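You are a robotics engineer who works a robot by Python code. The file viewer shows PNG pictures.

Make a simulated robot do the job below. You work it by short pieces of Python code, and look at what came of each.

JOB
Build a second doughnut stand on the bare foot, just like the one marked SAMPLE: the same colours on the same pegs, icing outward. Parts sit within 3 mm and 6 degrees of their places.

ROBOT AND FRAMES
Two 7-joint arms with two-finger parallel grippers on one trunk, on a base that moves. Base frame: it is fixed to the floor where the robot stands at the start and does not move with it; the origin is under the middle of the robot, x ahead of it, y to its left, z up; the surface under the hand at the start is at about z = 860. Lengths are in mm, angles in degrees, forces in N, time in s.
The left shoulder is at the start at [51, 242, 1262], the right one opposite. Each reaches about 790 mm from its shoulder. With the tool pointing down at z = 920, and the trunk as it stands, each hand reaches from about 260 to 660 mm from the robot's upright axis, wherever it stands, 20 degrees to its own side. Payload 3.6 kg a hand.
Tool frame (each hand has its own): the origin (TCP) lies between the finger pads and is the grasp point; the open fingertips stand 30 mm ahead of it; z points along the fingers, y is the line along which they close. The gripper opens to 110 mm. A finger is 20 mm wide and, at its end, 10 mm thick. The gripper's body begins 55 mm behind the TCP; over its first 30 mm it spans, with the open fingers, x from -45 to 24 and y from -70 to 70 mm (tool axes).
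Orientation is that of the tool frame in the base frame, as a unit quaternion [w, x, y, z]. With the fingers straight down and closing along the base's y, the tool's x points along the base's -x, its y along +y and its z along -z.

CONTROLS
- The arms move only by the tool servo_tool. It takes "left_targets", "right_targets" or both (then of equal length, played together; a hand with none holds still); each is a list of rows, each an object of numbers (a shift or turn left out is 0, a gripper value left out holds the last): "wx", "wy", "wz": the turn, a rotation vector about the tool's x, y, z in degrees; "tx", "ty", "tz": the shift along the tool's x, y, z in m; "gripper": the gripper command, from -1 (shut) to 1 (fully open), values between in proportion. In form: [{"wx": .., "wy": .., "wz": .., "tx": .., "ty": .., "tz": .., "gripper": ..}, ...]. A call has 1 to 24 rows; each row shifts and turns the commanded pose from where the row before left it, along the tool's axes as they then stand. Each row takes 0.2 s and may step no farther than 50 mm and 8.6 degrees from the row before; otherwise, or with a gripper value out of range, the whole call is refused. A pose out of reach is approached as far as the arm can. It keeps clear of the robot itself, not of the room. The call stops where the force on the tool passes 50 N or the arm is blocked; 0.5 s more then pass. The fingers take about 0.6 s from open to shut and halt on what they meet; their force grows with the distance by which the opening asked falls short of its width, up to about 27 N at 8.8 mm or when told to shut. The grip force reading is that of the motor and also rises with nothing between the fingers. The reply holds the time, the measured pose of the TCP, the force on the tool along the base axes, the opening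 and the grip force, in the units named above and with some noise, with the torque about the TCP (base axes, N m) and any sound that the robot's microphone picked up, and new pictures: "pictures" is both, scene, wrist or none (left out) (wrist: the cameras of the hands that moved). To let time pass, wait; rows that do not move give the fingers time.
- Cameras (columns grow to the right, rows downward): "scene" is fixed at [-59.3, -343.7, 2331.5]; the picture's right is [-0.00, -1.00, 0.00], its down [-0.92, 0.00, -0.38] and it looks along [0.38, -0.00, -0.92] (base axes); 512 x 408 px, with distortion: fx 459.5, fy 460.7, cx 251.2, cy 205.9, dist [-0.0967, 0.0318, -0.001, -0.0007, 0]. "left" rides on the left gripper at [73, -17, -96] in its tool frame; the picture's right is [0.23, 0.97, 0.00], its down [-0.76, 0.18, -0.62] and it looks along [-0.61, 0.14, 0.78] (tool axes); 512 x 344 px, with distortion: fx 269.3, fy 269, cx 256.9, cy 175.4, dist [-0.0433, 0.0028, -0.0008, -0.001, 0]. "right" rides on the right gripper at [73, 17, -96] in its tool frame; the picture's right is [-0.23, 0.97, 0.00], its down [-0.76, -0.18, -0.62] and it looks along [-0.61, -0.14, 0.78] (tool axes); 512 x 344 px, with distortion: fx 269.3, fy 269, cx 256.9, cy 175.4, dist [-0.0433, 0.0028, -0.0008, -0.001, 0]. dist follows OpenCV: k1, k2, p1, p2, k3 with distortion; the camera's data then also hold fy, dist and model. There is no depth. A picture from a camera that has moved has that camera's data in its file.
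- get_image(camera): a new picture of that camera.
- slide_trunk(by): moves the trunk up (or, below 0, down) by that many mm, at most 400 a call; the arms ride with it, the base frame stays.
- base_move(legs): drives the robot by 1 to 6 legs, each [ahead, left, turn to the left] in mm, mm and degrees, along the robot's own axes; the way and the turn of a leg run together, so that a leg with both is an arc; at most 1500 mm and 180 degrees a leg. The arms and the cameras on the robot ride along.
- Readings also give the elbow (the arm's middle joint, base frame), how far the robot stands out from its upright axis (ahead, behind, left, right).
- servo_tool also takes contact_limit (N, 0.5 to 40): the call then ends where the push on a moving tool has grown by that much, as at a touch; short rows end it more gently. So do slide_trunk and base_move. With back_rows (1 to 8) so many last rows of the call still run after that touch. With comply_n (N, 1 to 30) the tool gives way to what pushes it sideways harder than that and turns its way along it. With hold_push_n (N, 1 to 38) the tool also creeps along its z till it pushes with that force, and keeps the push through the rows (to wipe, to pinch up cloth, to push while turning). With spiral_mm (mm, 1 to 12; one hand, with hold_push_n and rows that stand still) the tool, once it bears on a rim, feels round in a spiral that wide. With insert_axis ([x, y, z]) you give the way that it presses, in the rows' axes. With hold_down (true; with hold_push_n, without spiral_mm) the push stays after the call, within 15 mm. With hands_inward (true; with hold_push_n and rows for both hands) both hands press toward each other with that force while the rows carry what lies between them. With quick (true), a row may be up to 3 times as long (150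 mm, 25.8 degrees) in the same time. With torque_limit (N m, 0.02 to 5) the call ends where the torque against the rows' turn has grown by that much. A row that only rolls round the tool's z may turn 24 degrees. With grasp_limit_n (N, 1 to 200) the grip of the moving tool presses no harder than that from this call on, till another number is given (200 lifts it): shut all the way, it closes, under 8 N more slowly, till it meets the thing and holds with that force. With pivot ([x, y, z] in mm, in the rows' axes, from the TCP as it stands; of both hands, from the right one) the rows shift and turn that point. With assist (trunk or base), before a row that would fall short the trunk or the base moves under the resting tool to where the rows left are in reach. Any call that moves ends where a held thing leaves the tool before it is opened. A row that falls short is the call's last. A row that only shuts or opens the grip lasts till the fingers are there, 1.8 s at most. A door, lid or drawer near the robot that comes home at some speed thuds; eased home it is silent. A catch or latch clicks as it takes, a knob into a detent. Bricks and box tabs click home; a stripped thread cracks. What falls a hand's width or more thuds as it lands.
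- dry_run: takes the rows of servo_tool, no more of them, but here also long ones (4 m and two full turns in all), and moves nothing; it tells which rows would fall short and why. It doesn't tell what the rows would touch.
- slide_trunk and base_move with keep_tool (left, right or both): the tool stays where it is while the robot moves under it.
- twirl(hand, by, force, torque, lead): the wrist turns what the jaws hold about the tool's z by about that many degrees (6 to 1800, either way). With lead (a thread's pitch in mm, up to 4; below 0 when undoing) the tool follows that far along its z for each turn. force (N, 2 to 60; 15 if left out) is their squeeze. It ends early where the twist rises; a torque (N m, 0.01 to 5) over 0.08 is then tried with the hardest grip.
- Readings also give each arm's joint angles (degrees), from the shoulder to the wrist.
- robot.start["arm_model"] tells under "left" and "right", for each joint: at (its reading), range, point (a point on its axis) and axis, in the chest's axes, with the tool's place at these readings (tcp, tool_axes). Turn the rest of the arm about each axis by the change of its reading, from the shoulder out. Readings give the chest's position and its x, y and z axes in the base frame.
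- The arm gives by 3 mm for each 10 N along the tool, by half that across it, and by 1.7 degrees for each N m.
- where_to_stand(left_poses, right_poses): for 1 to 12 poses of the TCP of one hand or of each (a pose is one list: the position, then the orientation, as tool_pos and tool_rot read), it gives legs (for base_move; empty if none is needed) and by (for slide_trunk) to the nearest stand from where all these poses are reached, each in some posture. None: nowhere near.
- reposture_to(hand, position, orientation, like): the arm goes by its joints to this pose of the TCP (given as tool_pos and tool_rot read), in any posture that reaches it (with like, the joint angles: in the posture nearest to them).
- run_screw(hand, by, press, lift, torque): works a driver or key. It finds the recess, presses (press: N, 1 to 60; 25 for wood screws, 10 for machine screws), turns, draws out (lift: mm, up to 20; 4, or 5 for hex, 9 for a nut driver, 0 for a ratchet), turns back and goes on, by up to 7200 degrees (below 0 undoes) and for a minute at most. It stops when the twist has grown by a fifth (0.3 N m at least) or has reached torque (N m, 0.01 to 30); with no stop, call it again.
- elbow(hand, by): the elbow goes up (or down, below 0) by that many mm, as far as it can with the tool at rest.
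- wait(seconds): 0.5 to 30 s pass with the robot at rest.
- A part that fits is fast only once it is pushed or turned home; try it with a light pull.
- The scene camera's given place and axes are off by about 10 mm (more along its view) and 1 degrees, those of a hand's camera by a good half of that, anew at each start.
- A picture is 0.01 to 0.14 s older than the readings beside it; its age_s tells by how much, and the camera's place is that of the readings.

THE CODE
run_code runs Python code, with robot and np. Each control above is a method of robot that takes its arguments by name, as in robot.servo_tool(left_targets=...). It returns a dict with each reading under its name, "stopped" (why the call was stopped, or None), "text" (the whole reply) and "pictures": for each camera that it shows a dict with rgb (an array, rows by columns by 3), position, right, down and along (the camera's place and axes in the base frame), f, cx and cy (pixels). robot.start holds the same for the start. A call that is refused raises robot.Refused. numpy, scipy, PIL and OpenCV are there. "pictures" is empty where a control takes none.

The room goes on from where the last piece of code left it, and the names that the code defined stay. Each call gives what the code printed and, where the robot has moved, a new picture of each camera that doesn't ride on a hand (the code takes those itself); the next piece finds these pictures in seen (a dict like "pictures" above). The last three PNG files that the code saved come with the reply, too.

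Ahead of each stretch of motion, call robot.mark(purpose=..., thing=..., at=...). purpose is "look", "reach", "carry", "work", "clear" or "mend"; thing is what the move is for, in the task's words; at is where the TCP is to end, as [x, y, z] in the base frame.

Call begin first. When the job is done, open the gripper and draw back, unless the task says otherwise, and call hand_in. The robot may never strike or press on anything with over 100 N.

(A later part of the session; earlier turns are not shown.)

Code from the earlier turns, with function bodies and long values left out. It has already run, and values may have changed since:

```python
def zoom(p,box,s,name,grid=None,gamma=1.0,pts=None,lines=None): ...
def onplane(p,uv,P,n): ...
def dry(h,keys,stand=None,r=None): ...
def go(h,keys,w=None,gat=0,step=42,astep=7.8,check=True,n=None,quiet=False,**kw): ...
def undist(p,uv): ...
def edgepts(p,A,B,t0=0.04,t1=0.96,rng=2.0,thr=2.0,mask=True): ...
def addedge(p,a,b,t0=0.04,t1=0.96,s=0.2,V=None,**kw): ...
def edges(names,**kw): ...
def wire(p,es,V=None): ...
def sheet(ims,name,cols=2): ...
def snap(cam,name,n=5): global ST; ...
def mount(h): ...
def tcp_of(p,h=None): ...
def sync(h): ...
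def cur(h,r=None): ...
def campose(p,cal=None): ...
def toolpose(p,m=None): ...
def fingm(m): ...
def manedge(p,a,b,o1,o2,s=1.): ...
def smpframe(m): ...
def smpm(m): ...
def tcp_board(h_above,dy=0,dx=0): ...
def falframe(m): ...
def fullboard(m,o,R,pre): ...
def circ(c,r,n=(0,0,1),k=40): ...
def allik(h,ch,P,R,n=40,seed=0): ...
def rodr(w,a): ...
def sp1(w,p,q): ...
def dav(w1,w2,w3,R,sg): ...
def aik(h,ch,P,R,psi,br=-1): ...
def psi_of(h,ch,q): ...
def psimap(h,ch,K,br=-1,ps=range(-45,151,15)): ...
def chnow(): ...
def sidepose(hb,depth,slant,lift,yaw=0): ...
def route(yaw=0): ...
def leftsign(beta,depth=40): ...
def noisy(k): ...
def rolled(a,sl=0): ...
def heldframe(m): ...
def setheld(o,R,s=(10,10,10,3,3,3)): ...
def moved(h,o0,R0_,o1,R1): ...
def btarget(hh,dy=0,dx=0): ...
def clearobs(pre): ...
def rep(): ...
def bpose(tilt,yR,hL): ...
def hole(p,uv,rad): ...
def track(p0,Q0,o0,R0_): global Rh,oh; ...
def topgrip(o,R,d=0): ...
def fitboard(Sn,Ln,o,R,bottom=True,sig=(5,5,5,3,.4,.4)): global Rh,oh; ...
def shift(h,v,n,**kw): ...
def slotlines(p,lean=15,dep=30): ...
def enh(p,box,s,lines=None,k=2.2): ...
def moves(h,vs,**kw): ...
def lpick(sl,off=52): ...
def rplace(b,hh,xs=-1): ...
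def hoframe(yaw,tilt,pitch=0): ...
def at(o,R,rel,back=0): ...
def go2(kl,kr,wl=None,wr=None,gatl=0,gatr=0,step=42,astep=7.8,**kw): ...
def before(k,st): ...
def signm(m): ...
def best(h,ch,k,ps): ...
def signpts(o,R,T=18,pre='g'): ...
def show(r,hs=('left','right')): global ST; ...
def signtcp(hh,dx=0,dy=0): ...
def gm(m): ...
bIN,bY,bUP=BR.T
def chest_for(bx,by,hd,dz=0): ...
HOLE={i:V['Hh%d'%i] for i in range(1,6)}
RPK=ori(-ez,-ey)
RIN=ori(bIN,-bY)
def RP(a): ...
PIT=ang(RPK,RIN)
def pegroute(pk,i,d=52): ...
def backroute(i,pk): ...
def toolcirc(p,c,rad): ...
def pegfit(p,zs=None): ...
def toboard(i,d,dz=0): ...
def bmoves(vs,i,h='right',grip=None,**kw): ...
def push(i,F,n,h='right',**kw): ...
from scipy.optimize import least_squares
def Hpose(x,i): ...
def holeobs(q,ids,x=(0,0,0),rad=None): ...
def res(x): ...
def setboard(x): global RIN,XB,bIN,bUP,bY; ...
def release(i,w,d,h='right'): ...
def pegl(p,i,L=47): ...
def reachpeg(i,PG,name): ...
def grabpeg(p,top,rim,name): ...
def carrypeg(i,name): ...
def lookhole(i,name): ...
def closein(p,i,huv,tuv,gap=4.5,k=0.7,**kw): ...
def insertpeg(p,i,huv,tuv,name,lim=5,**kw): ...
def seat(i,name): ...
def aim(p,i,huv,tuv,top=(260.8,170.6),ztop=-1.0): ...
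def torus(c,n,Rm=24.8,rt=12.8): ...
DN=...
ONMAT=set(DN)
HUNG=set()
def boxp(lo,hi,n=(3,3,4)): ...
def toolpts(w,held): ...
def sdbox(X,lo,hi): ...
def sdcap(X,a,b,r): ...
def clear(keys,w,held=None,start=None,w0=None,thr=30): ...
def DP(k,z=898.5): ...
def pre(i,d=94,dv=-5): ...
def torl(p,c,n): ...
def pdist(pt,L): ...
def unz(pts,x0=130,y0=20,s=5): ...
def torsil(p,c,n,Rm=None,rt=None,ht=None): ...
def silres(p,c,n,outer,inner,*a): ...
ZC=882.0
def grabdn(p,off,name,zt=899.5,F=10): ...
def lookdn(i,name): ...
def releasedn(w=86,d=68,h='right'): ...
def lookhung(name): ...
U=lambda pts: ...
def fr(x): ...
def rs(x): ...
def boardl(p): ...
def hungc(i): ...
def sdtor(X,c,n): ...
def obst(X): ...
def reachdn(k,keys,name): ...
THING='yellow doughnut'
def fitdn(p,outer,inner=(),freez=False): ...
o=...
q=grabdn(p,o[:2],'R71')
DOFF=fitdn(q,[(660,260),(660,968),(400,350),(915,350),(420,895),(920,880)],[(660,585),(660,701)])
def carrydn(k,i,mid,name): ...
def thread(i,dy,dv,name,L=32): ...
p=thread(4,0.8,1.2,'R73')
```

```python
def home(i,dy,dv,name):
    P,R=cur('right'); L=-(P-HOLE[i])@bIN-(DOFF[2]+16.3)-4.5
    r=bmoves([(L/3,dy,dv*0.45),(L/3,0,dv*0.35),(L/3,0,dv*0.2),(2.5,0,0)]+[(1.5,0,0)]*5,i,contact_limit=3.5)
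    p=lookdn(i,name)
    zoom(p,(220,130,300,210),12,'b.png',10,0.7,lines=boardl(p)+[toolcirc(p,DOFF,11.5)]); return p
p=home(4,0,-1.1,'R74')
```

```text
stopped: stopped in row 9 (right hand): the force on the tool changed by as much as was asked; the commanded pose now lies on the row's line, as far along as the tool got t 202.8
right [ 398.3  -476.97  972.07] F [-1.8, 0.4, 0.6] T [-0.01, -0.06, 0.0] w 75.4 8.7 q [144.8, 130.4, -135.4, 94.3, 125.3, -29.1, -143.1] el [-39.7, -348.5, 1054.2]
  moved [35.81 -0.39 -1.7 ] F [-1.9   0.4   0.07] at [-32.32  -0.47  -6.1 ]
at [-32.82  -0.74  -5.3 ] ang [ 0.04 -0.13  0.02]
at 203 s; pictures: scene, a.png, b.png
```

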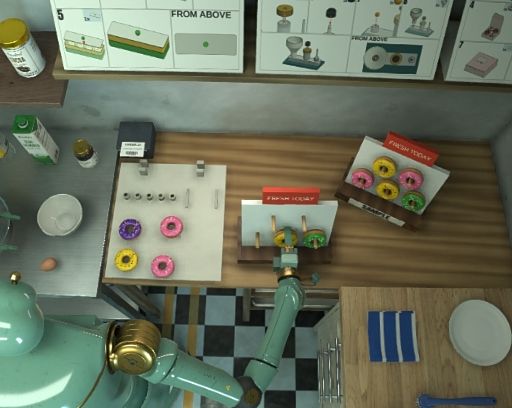

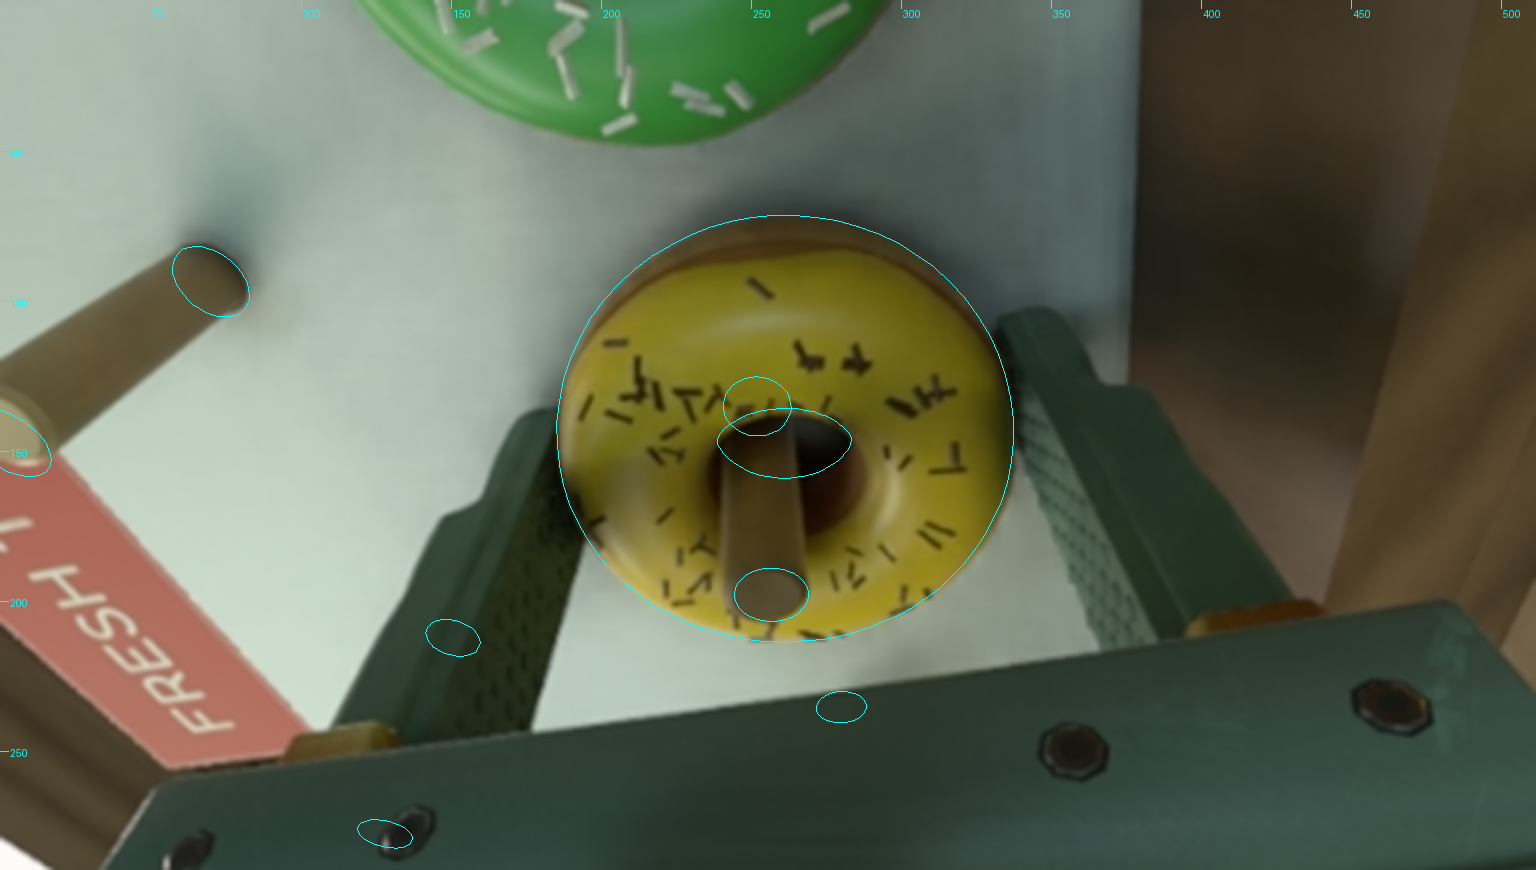

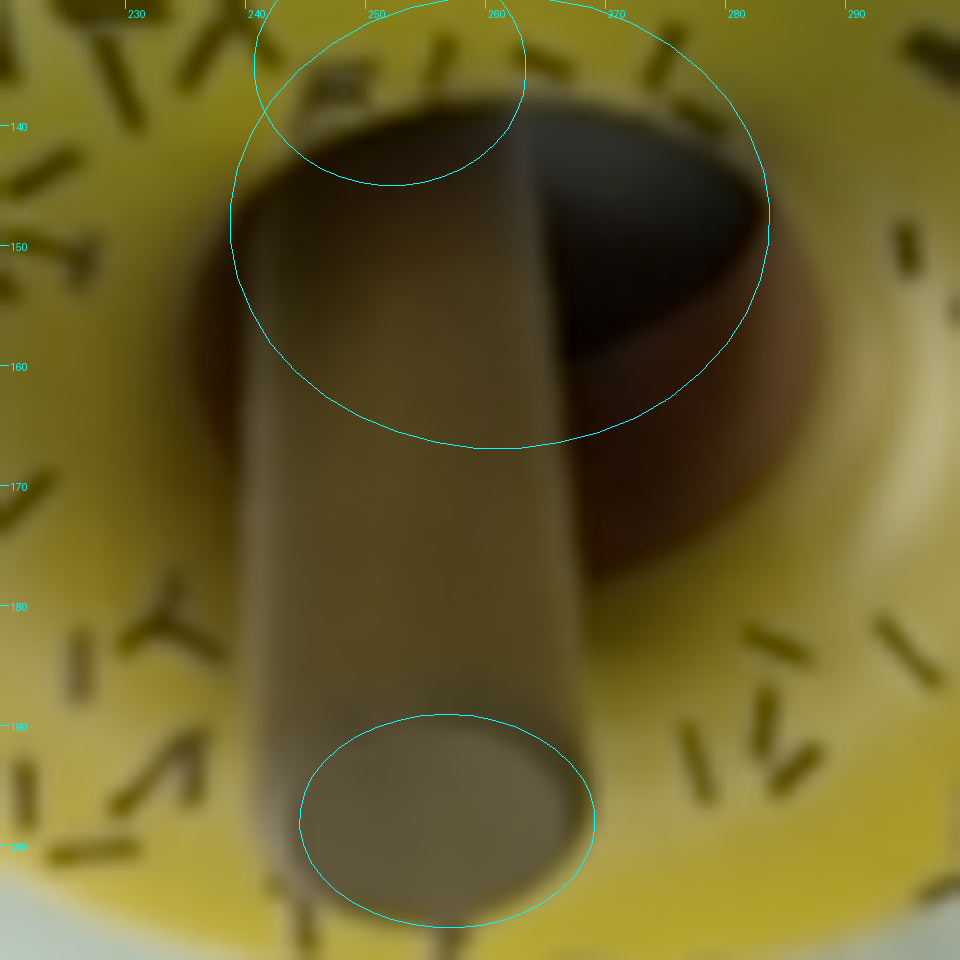

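```python
r=releasedn(); HUNG.add(4)
p=lookhung('R75')
keys=[(pre(4,122)+bY*35,RP(PIT-7)),([315,-345,1005],RP(42)),([400,-200,990],RP(10))]
kk=keys+[(DP('pB',942),RPK),(DP('pB'),RPK)]
clear(kk,98)
mid=[([400,-205,995],RP(10)),([315,-325,1005],RP(45)),(pre(3,122)+bY*12,RP(PIT-4))]
k2=[(DP('pB',945),RPK)]+mid+[(pre(3,99),RIN)]
clear(k2,76,'pB',(DP('pB'),RPK))
print(dry('right',[('a',)+tuple(k) for k in kk+k2]+[('in',pre(3,32),RIN)]))
```

```text
stopped: None t 204.9
right [ 331.54 -477.96  991.66] F [0.1, -0.5, -0.4] T [0.0, 0.01, 0.03] w 85.6 0.0 q [135.6, 138.9, -123.0, 101.3, 128.7, -37.1, -141.9] el [-90.3, -323.1, 1057.7]
15 rows [(('fing', 'mat'), (2.5, 14)), (('fing', 'pB'), (11.0, 14))]
15 rows [(('dn', 'mat'), (9.1, 0)), (('fing', 'mat'), (11.1, 0)), (('dn', 'peg3'), (21.2, 14))]
every row is in reach
at 205 s; pictures: scene, a.png
```

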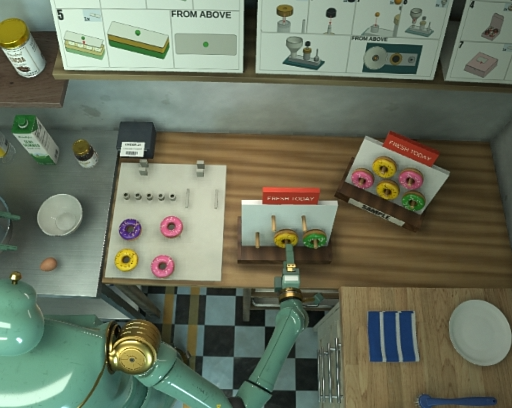

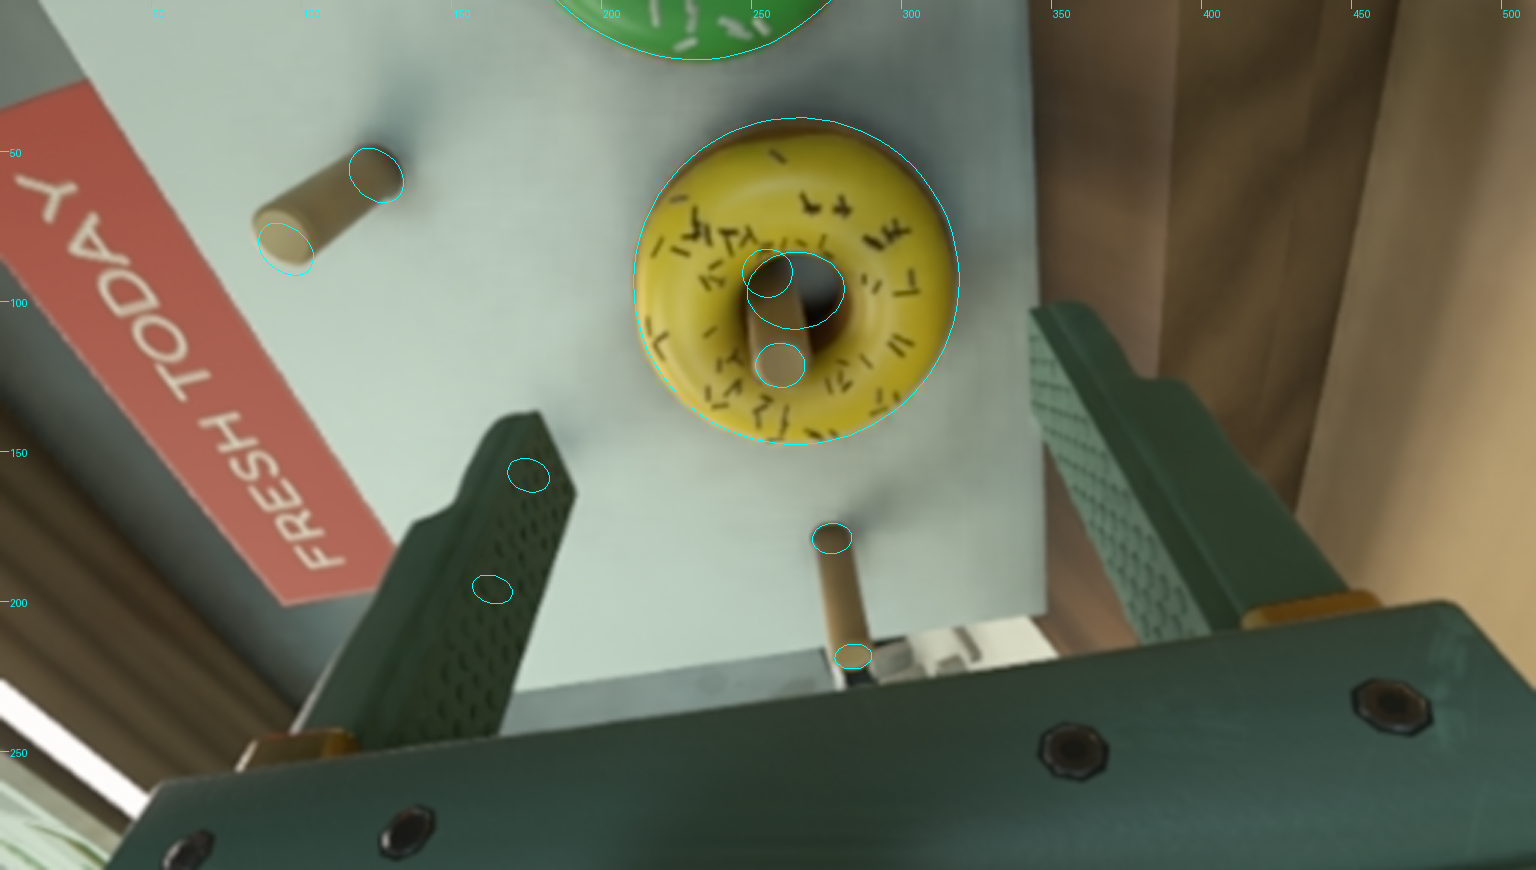

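```python
THING='pink doughnut'
DN['pB']+= [0,-2,0]
p=reachdn('pB',[(pre(4,120)+bY*38,RP(PIT-8)),([318,-340,1003],RP(42)),([410,-190,982],RP(10))],'R76')
```

```text
13 rows [(('fing', 'pB'), (11.0, 12)), (('fing', 'mat'), (18.0, 12))]
stopped: None t 207.9
right [483.26 -98.25 911.73] F [0.0, -1.3, 0.5] T [-0.02, 0.01, -0.01] w 97.5 0.1 q [83.7, 49.4, -90.0, 99.0, 109.0, -97.7, -6.5] el [287.1, -304.7, 1152.3]
  rows 13 miss [ 3.6   4.14 -2.27] 0.37 []
at 208 s; pictures: scene, a.png
```

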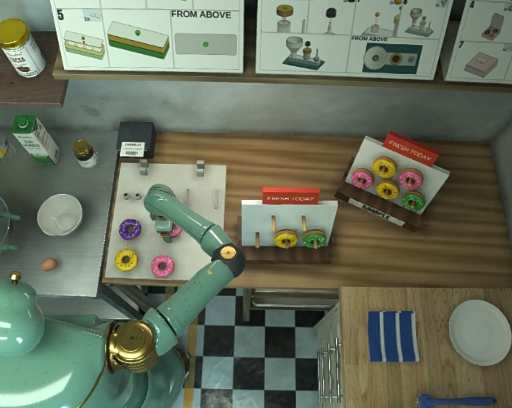

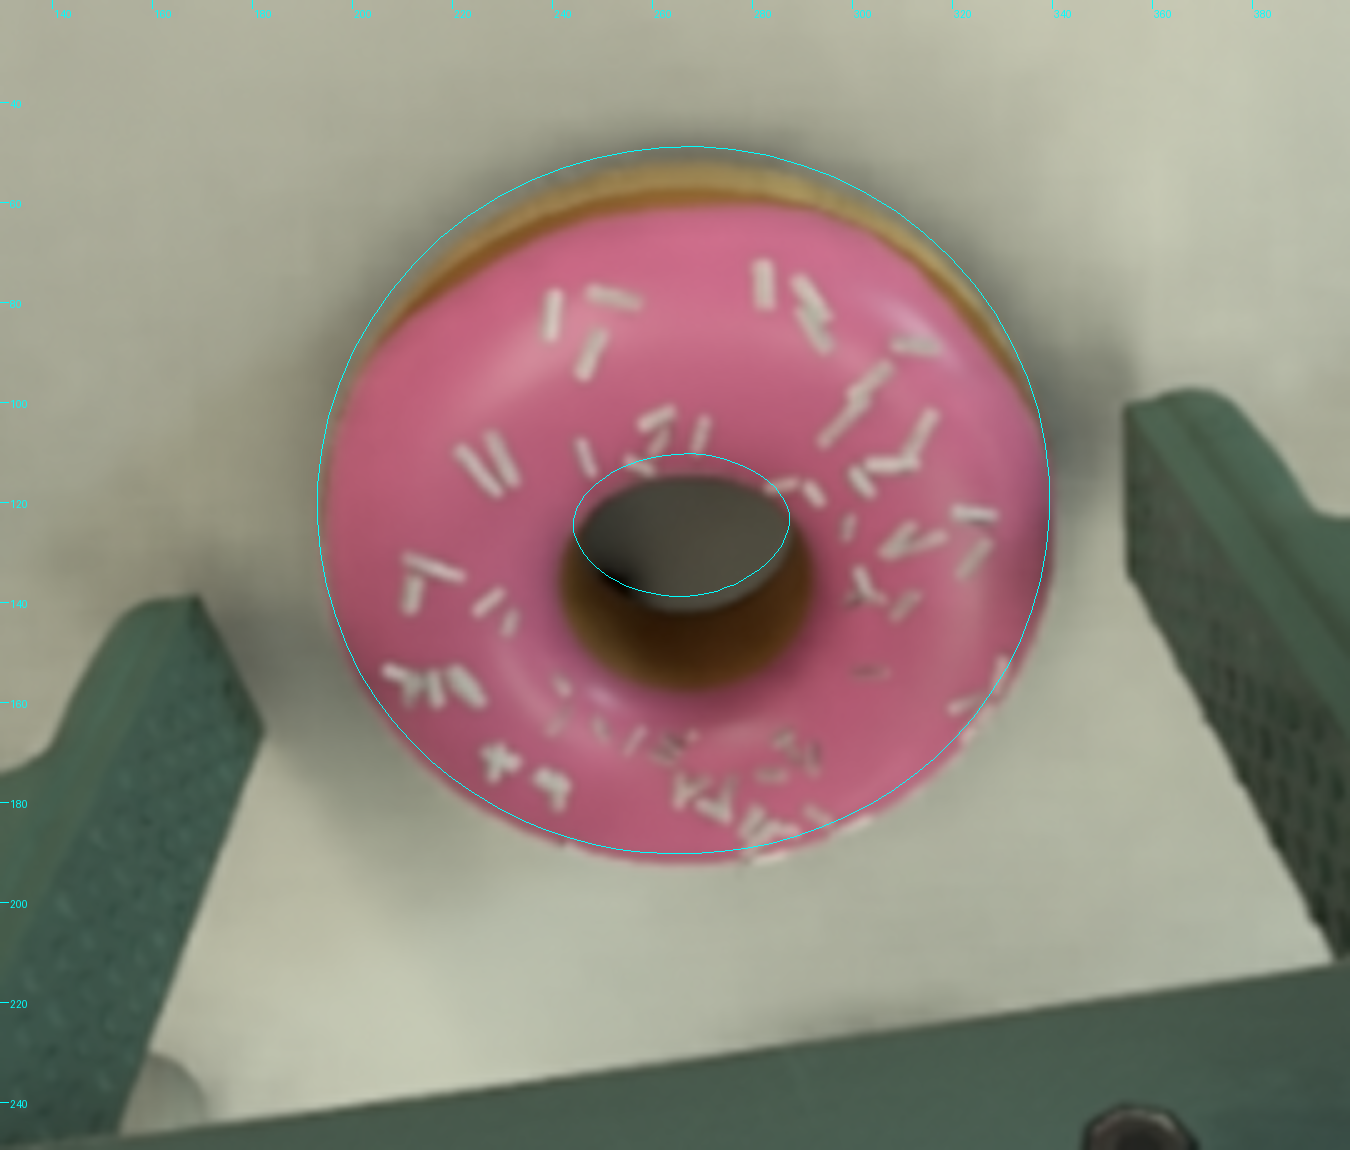

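```python
o=fitdn(p,[(690,164),(320,530),(680,865),(1055,530),(430,268),(950,270),(420,765),(940,775)],[(690,474),(685,611),(576,540),(793,535)])
q=grabdn(p,o[:2]*0.85,'R77')
```

```text
offset [ 3.3   3.73 29.14] z0 29.86453817005247 [ 0.3  0.4 -0.5  0.5  0.3  0.2  0.6  0.7 -0.5  0.3  0.2  0.1 -1. ]
stopped: None t 210.5
right [ 478.04 -102.76  900.74] F [-0.1, 0.3, 0.8] T [-0.01, -0.04, -0.01] w 75.5 7.4 q [82.1, 50.0, -90.1, 99.3, 107.3, -96.3, -7.3] el [282.8, -307.9, 1145.1]
tool [ 478.09 -102.91  900.67]
at 210 s; pictures: scene, a.png
```

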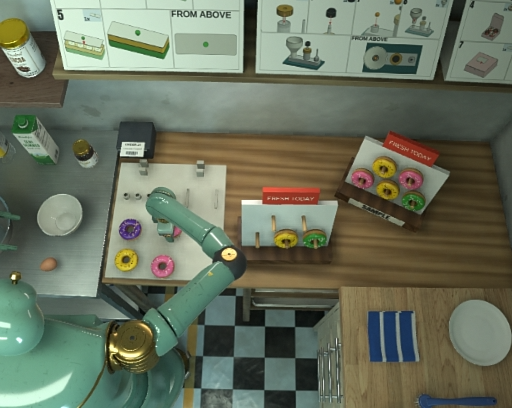

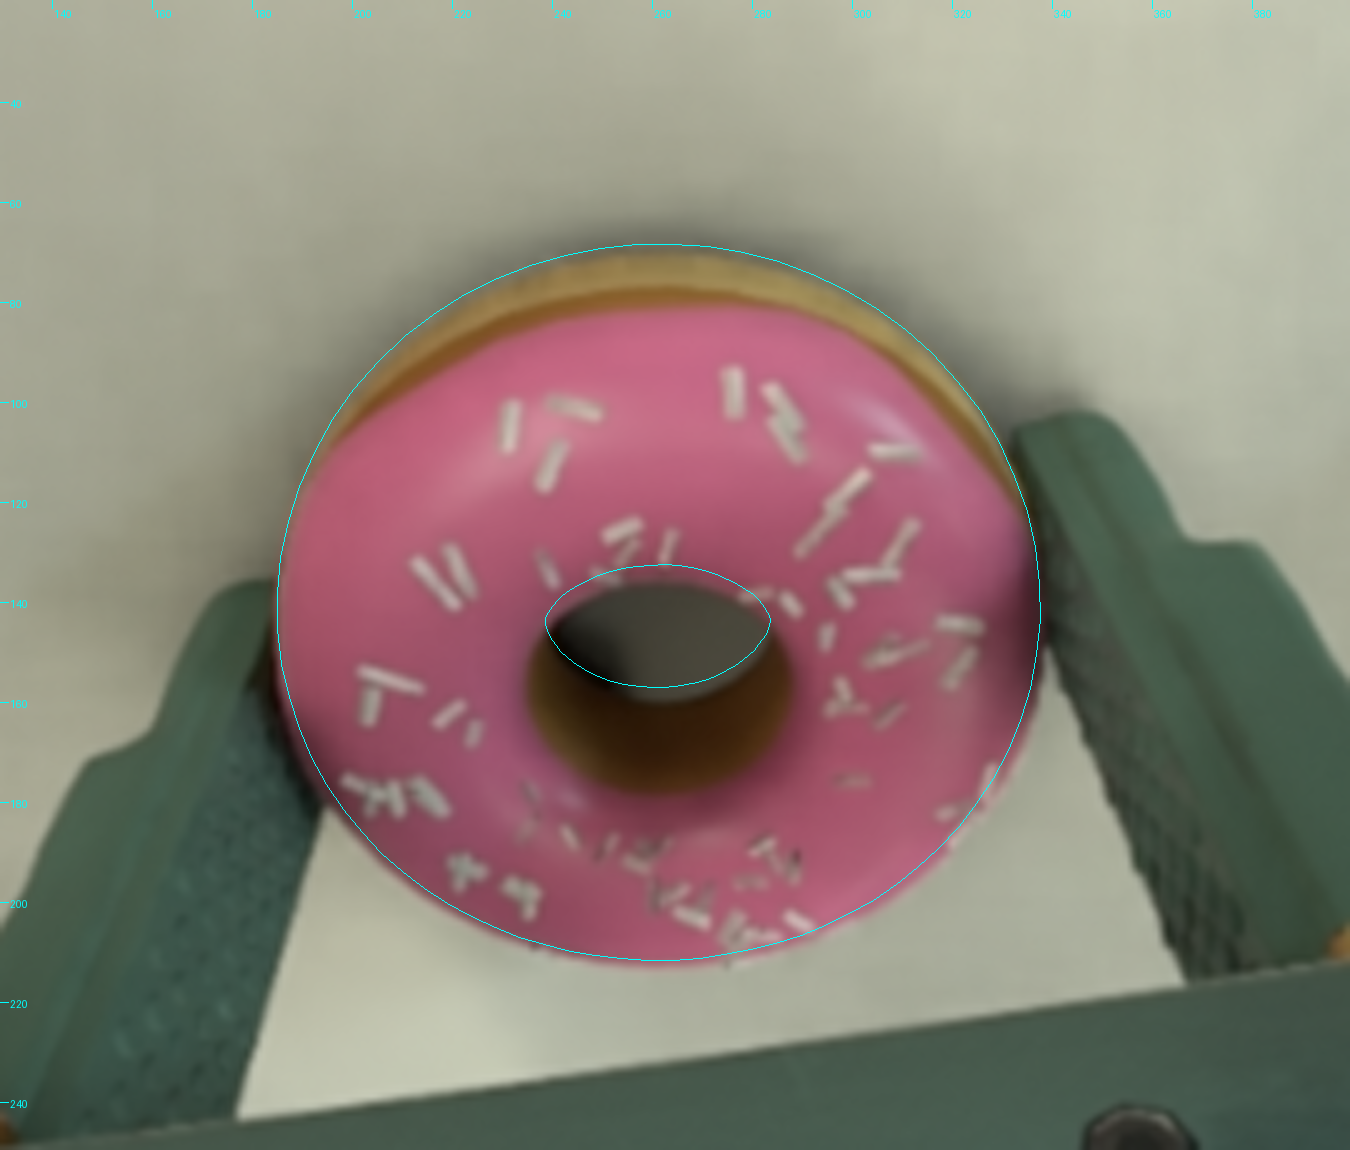

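```python
DOFF=fitdn(q,[(660,252),(660,967),(400,345),(915,343),(420,893),(920,880),(274,620),(1044,620)],[(660,582),(660,701)],freez=True)
p=carrydn('pB',3,[([405,-200,988],RP(10)),([315,-325,1003],RP(45)),(pre(3,122)+bY*12,RP(PIT-4))],'R78')
```

```text
offset [-0.32 -0.01 17.27] z0 18.673961934039653 [ 0.1 -0.9  0.6  0.2 -0.6  0.1  0.3  0.1 -1.2  0.8 -0.5]
15 rows [(('dn', 'mat'), (11.1, 0)), (('fing', 'mat'), (13.1, 0)), (('dn', 'peg3'), (22.3, 14))]
stopped: None t 214.0
right [ 334.08 -388.51  989.95] F [0.3, 0.0, 0.1] T [0.02, 0.02, -0.01] w 75.5 7.4 q [106.5, 130.4, -126.6, 120.5, 46.9, 6.8, -72.2] el [-108.5, -351.2, 1160.8]
  rows 15 miss [-0.19 -1.9  -1.99] 0.12 []
at [-97.95  -2.73  -5.99] ang [-0.05 -0.09  0.1 ]
at 214 s; pictures: scene, a.png
```

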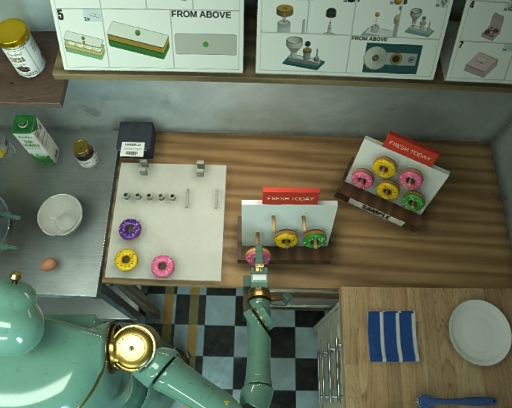

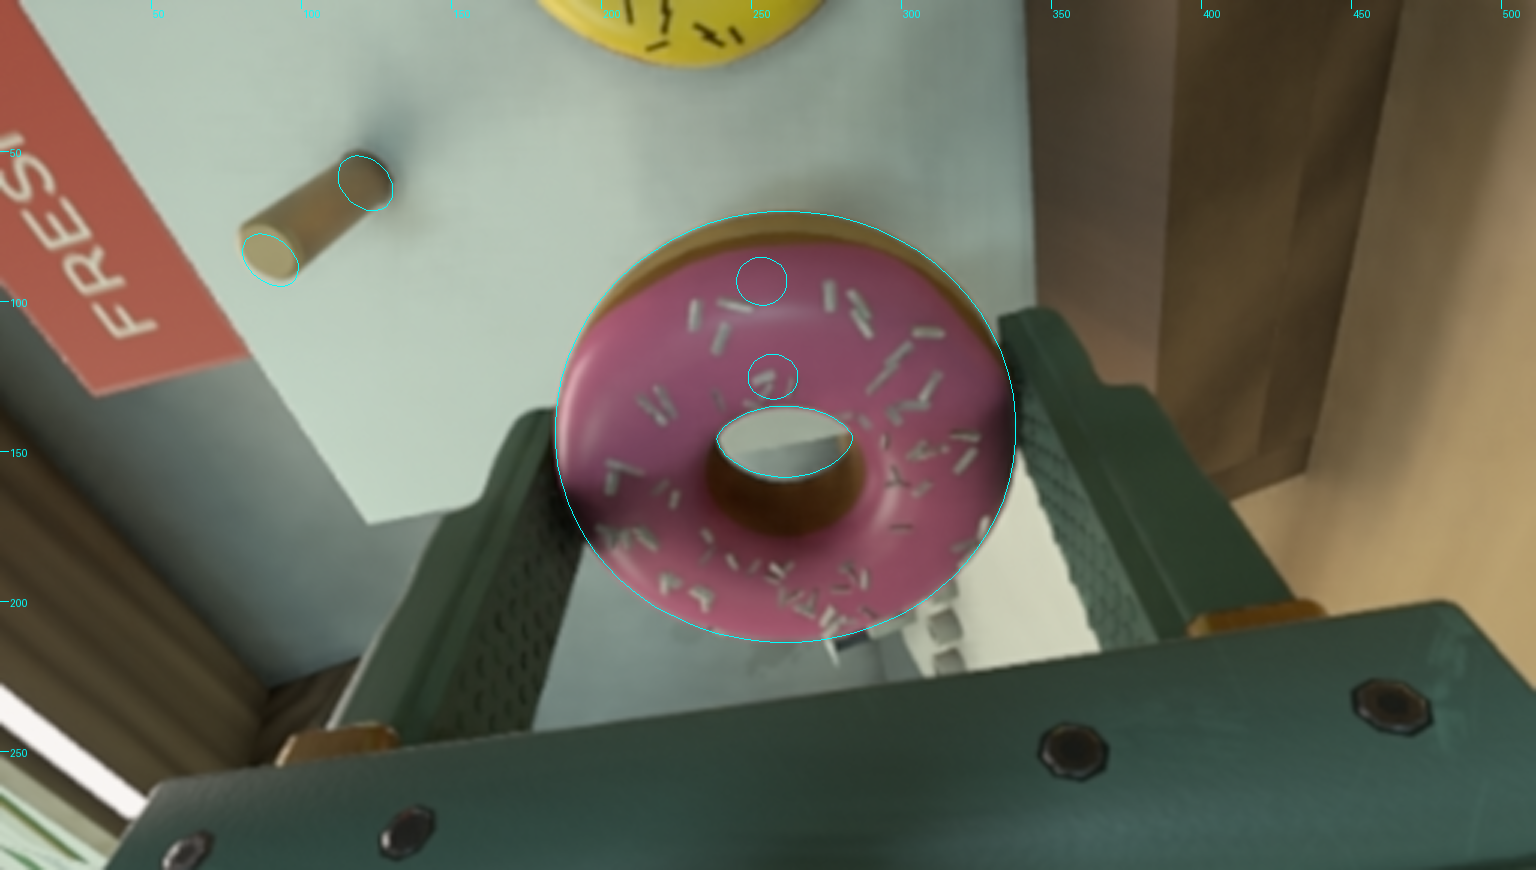

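```python
p=thread(3,1.2,1.8,'R79')
```

```text
stopped: None t 215.6
right [ 367.26 -387.89  984.01] F [-0.5, -0.2, -0.9] T [0.02, 0.05, -0.02] w 75.4 8.2 q [116.1, 127.3, -131.4, 117.7, 48.0, 0.9, -71.5] el [-88.9, -361.7, 1133.5]
  moved [33.52  0.59  3.58] F [-0.23 -0.2  -1.  ] at [-65.38  -1.12  -3.19]
at [-65.82  -2.21  -2.01] ang [-0.09 -0.13  0.18]
at 216 s; pictures: scene, a.png, b.png
```

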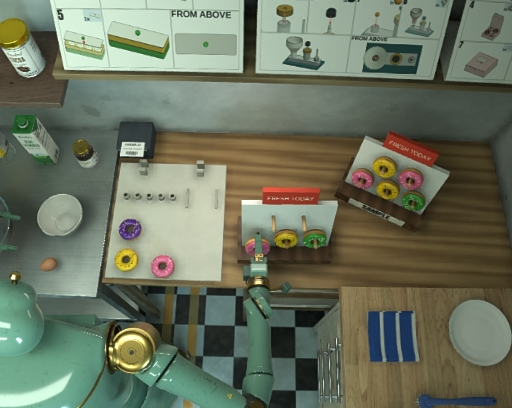

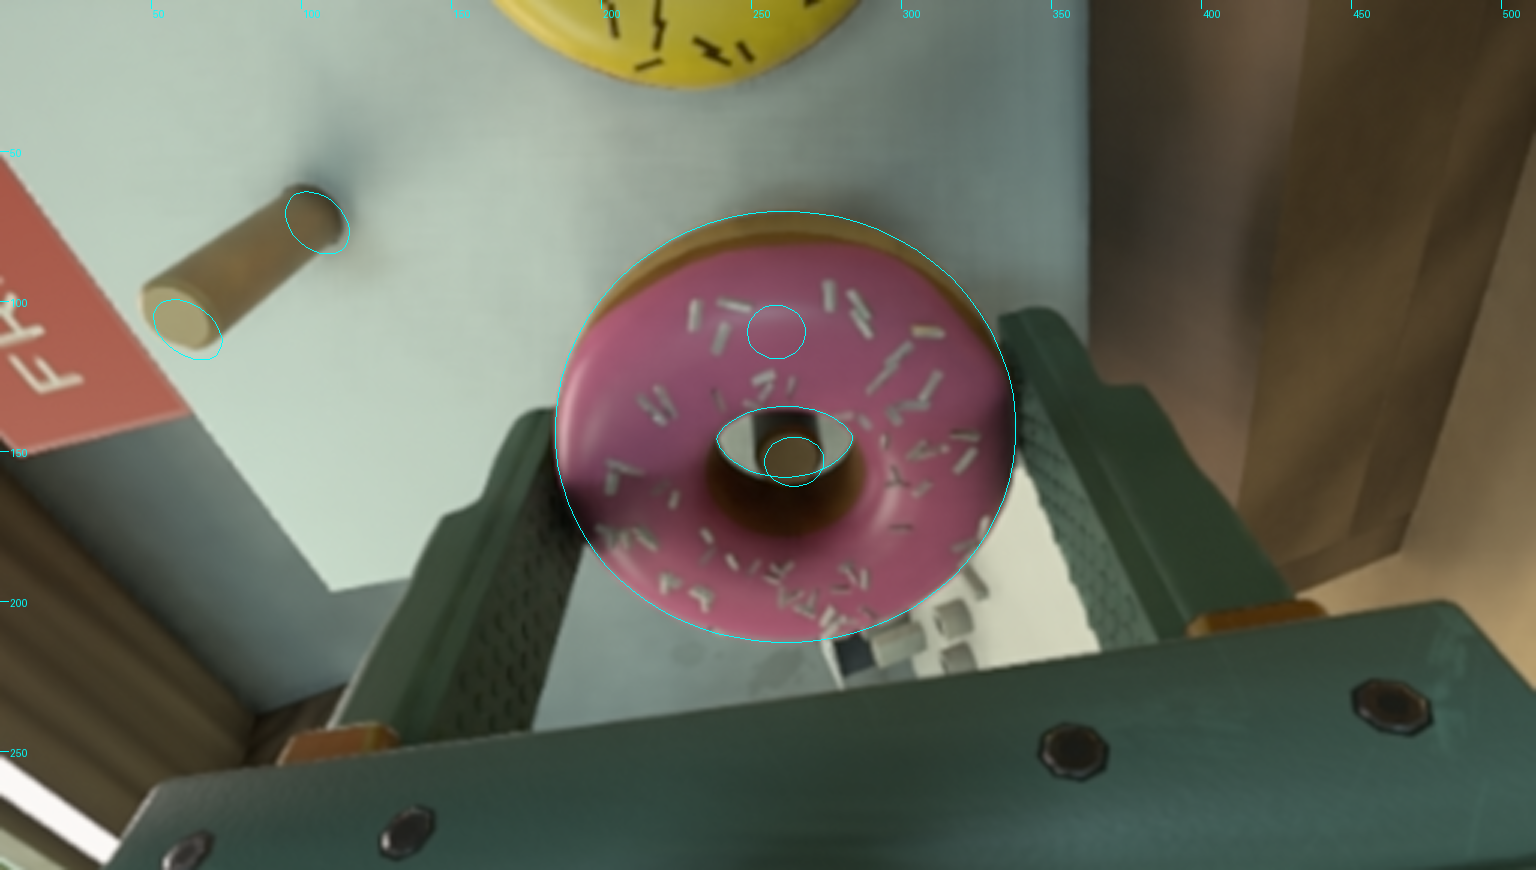

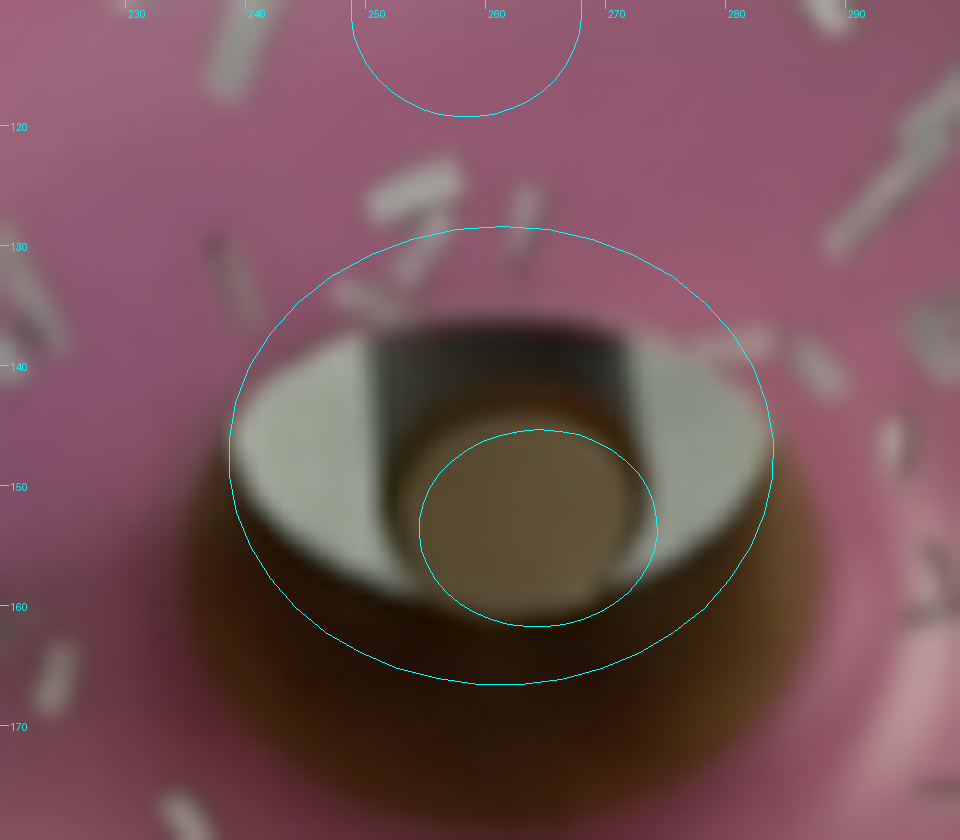

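```python
def home(i,dy,dv,name):
    P,R=cur('right'); L=-(P-HOLE[i])@bIN-(DOFF[2]+15.5)-4.0
    r=bmoves([(L/3,dy,dv*0.45),(L/3,0,dv*0.35),(L/3,0,dv*0.2),(2.5,0,0)]+[(1.5,0,0)]*6,i,contact_limit=3.5)
    p=lookdn(i,name)
    zoom(p,(220,130,300,210),12,'b.png',10,0.7,lines=boardl(p)+[toolcirc(p,DOFF,11.5)]); return p
p=home(3,0.9,-2.7,'R80')
```

```text
stopped: stopped in row 9 (right hand): the force on the tool changed by as much as was asked; the commanded pose now lies on the row's line, as far along as the tool got t 218.5
right [ 398.04 -386.6   970.45] F [-2.1, -0.9, -0.3] T [0.01, 0.04, -0.01] w 75.5 7.7 q [127.2, 124.8, -138.9, 113.6, 47.1, -3.1, -70.6] el [-60.9, -365.6, 1108.3]
  moved [33.34  1.27 -4.41] F [-1.93 -0.9  -0.88] at [-32.04   0.14  -7.59]
at [-32.74  -0.66  -5.94] ang [-0.15 -0.    0.2 ]
at 218 s; pictures: scene, a.png, b.png
```

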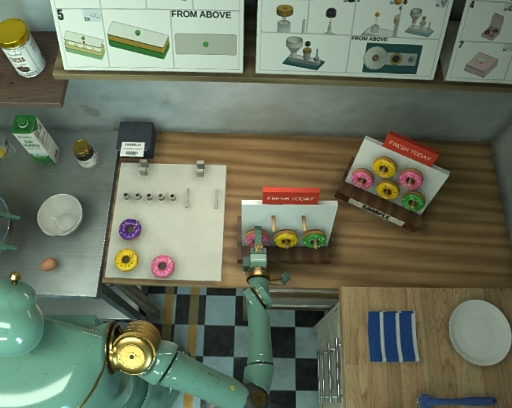

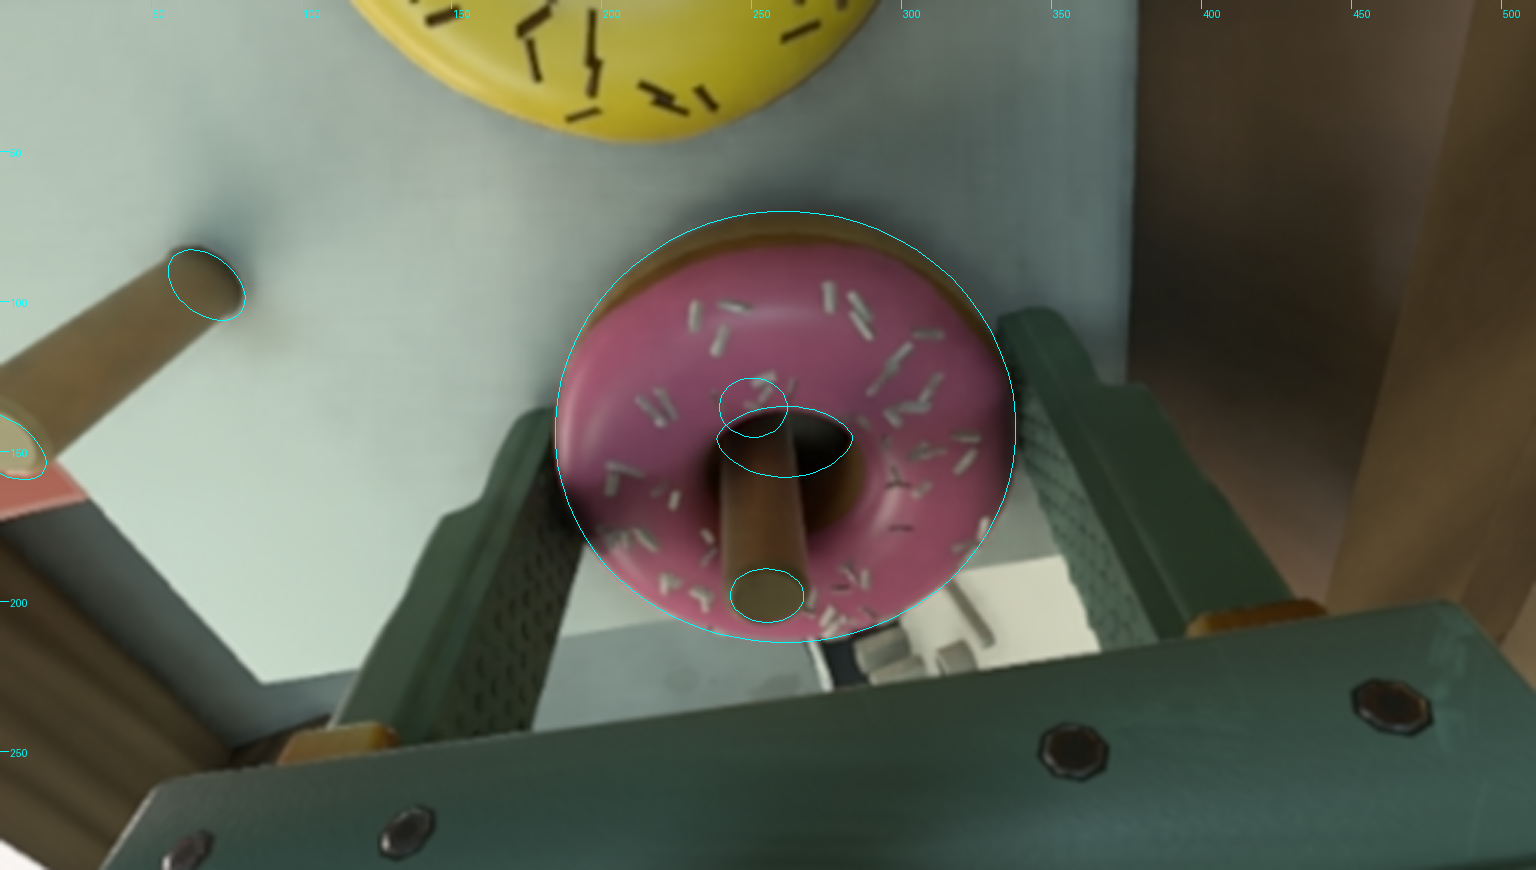

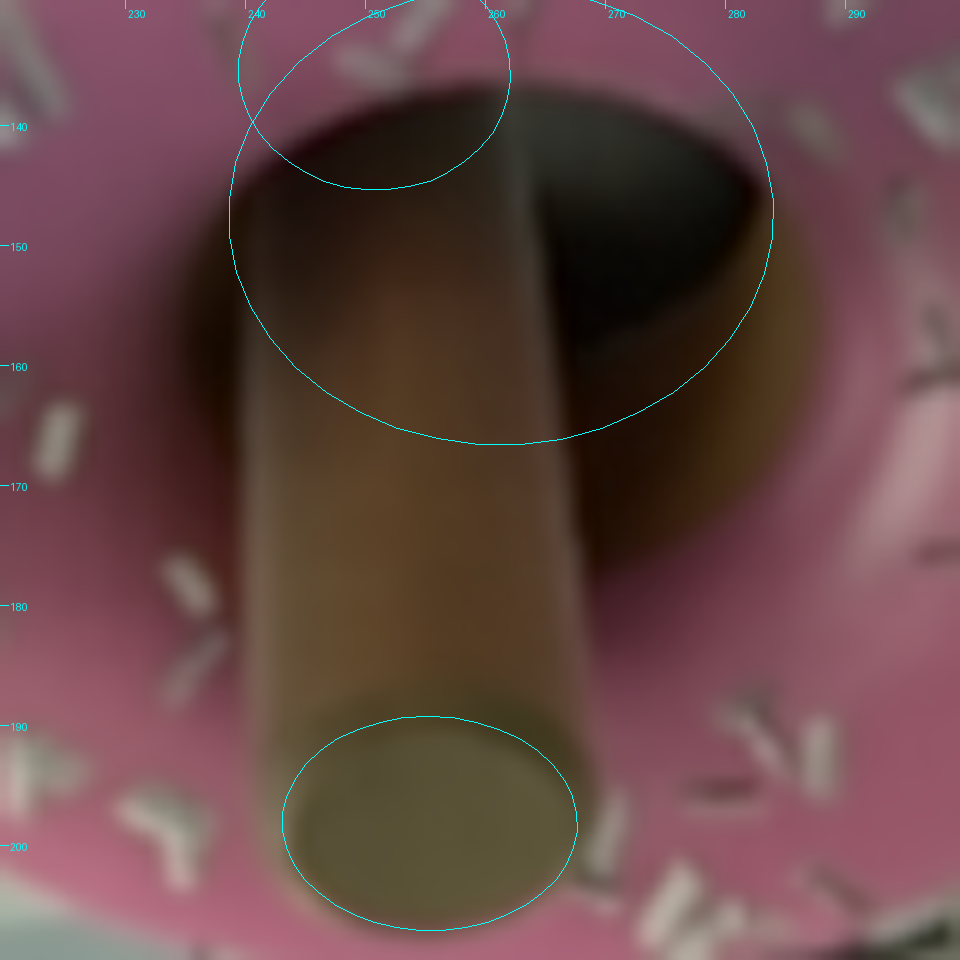

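```python
r=releasedn(); HUNG.add(3)
p=lookhung('R81')
keysA=[([316,-322,1003],RP(45)),([338,-220,980],RP(8))]
kk=keysA+[(DP('pA',942),RPK),(DP('pA'),RPK)]
clear(kk,98)
mid2=[([335,-240,1005],RP(6)),([315,-385,1060],RP(42)),(pre(2,124)+bY*30,RP(PIT-5))]
k2=[(DP('pA',945),RPK)]+mid2+[(pre(2,99),RIN)]
clear(k2,76,'pA',(DP('pA'),RPK))
clear([(pre(2,32.5,-5.5),RIN)],76,'pA',(pre(2,99,-3),RIN)); clear([(pre(2,99,-5.5),RIN)],85,None,(pre(2,32.5,-5.5),RIN))
keysB=[(pre(2,122)+bY*38,RP(PIT-8)),([318,-375,1055],RP(40)),([345,-220,1000],RP(6))]
kb=keysB+[(DP('yA',942),RPK),(DP('yA'),RPK)]
mid1=[([345,-215,1010],RP(6)),([322,-345,1062],RP(42)),(pre(1,122)+bY*15,RP(PIT-5))]
k3=[(DP('yA',945),RPK)]+mid1+[(pre(1,99),RIN)]
print(dry('right',[('a',)+tuple(k) for k in kk+k2+kb+k3]+[('in',pre(1,32),RIN)]))
```

```text
stopped: None t 220.2
right [ 331.82 -386.49  991.51] F [0.6, 0.2, 0.7] T [-0.04, -0.06, 0.02] w 85.7 0.2 q [106.6, 131.2, -126.4, 121.1, 44.6, 6.7, -70.1] el [-113.7, -349.8, 1156.8]
15 rows [(('fing', 'mat'), (2.5, 14)), (('fing', 'pA'), (11.0, 14)), (('fing', 'foot'), (29.9, 0))]
17 rows [(('dn', 'mat'), (8.8, 0)), (('fing', 'mat'), (10.8, 0)), (('dn', 'peg2'), (21.2, 16))]
2 rows [(('dn', 'board'), (0.5, 1)), (('dn', 'peg2'), (1.1, 1)), (('fing', 'board'), (2.5, 1)), (('fing', 'd4'), (8.9, 1)), (('fing', 'd5'), (8.9, 1)), (('fing', 'sign'), (11.5, 1)), (('dn', 'd4'), (21.5, 1)), (('dn', 'd5'), (22.0, 1)), (('dn', 'sign'), (24.5, 1)), (('fing', 'peg2'), (26.3, 1))]
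2 rows [(('fing', 'd4'), (10.0, 0)), (('fing', 'd5'), (10.0, 0)), (('fing', 'sign'), (11.8, 0)), (('fing', 'board'), (13.5, 0))]
every row is in reach
at 220 s; pictures: scene, a.png
```

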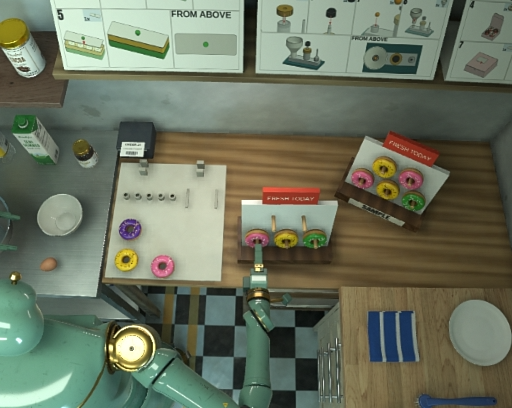

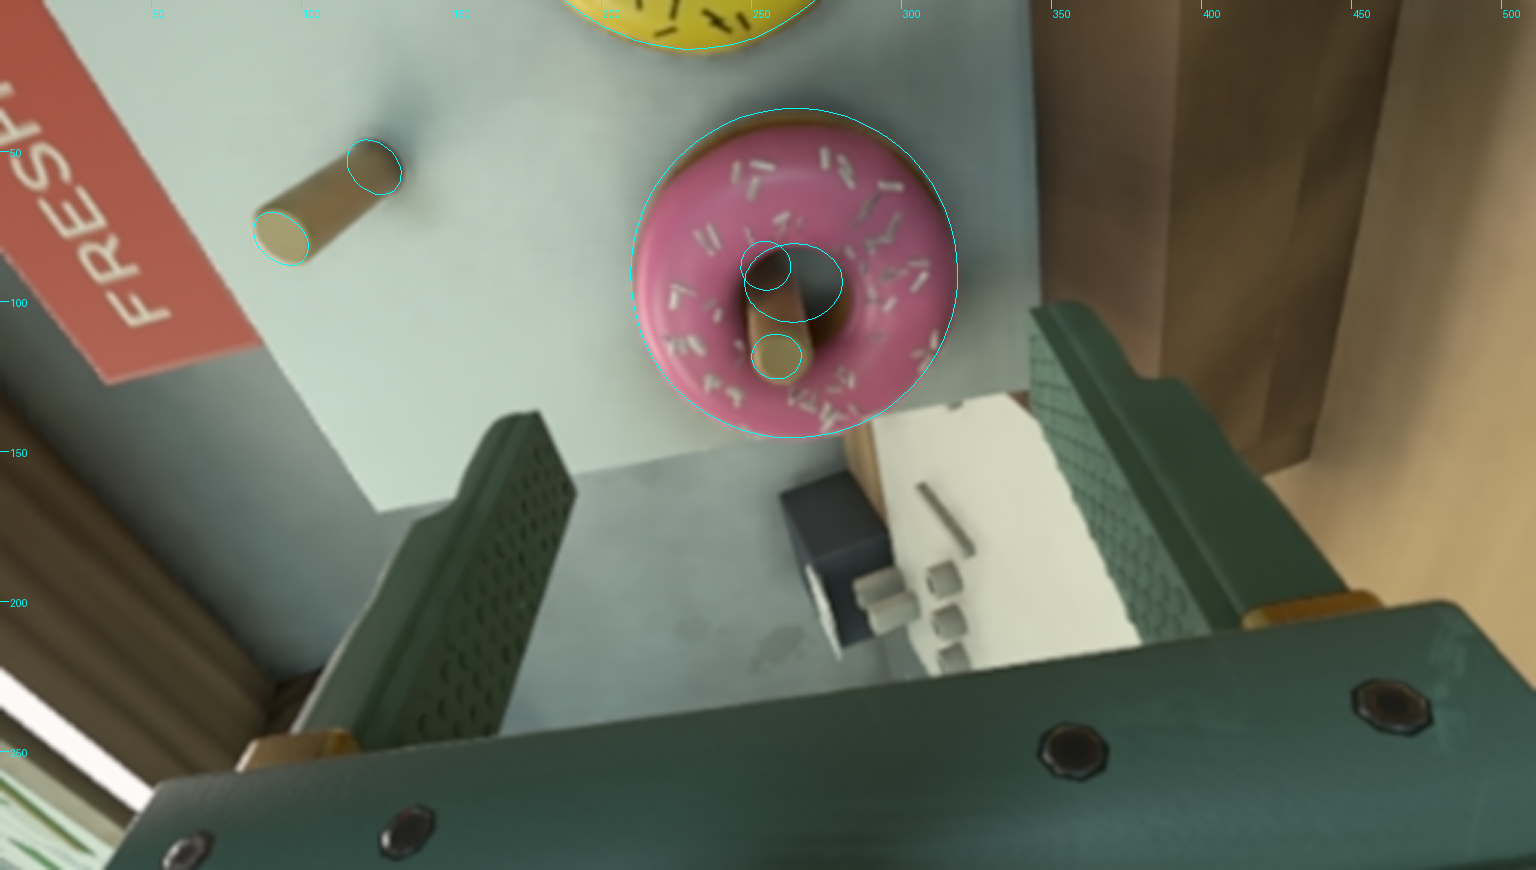

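```python
P,R=toolpose(p)
for uv in unz([(1030,310),(1095,307),(1138,378),(1185,381),(1352,592),(540,412),(497,420),(455,500),(414,522),(295,728)],0,0,3):
    print(R.T@(onplane(p,uv,P+R[:,0]*10,R[:,0])-P))
THING='pink doughnut'
DN['pA']+=[0,-1,0]
p=reachdn('pA',keysA,'R82')
```

```text
[10.   43.76 28.21]
[10.   53.25 24.76]
[10.   52.14  1.6 ]
[10.   57.36 -1.3 ]
[ 10.    57.41 -42.55]
[ 10.   -42.7   27.67]
[ 10.   -51.25  28.08]
[ 10.   -51.29   3.85]
[ 10.   -56.96  -0.2 ]
[ 10.   -57.56 -39.49]
15 rows [(('fing', 'pA'), (11.0, 14)), (('fing', 'mat'), (18.0, 14)), (('fing', 'foot'), (29.8, 0))]
stopped: None t 223.6
right [344.13 -81.9  912.99] F [-1.3, 0.1, 0.5] T [-0.02, 0.01, 0.01] w 97.4 0.0 q [75.5, 60.9, -87.8, 131.1, 102.6, -102.0, 15.6] el [233.2, -345.8, 1142.4]
  rows 15 miss [ 0.29 -0.53 -1.01] 0.3 []
at 224 s; pictures: scene, a.png
```

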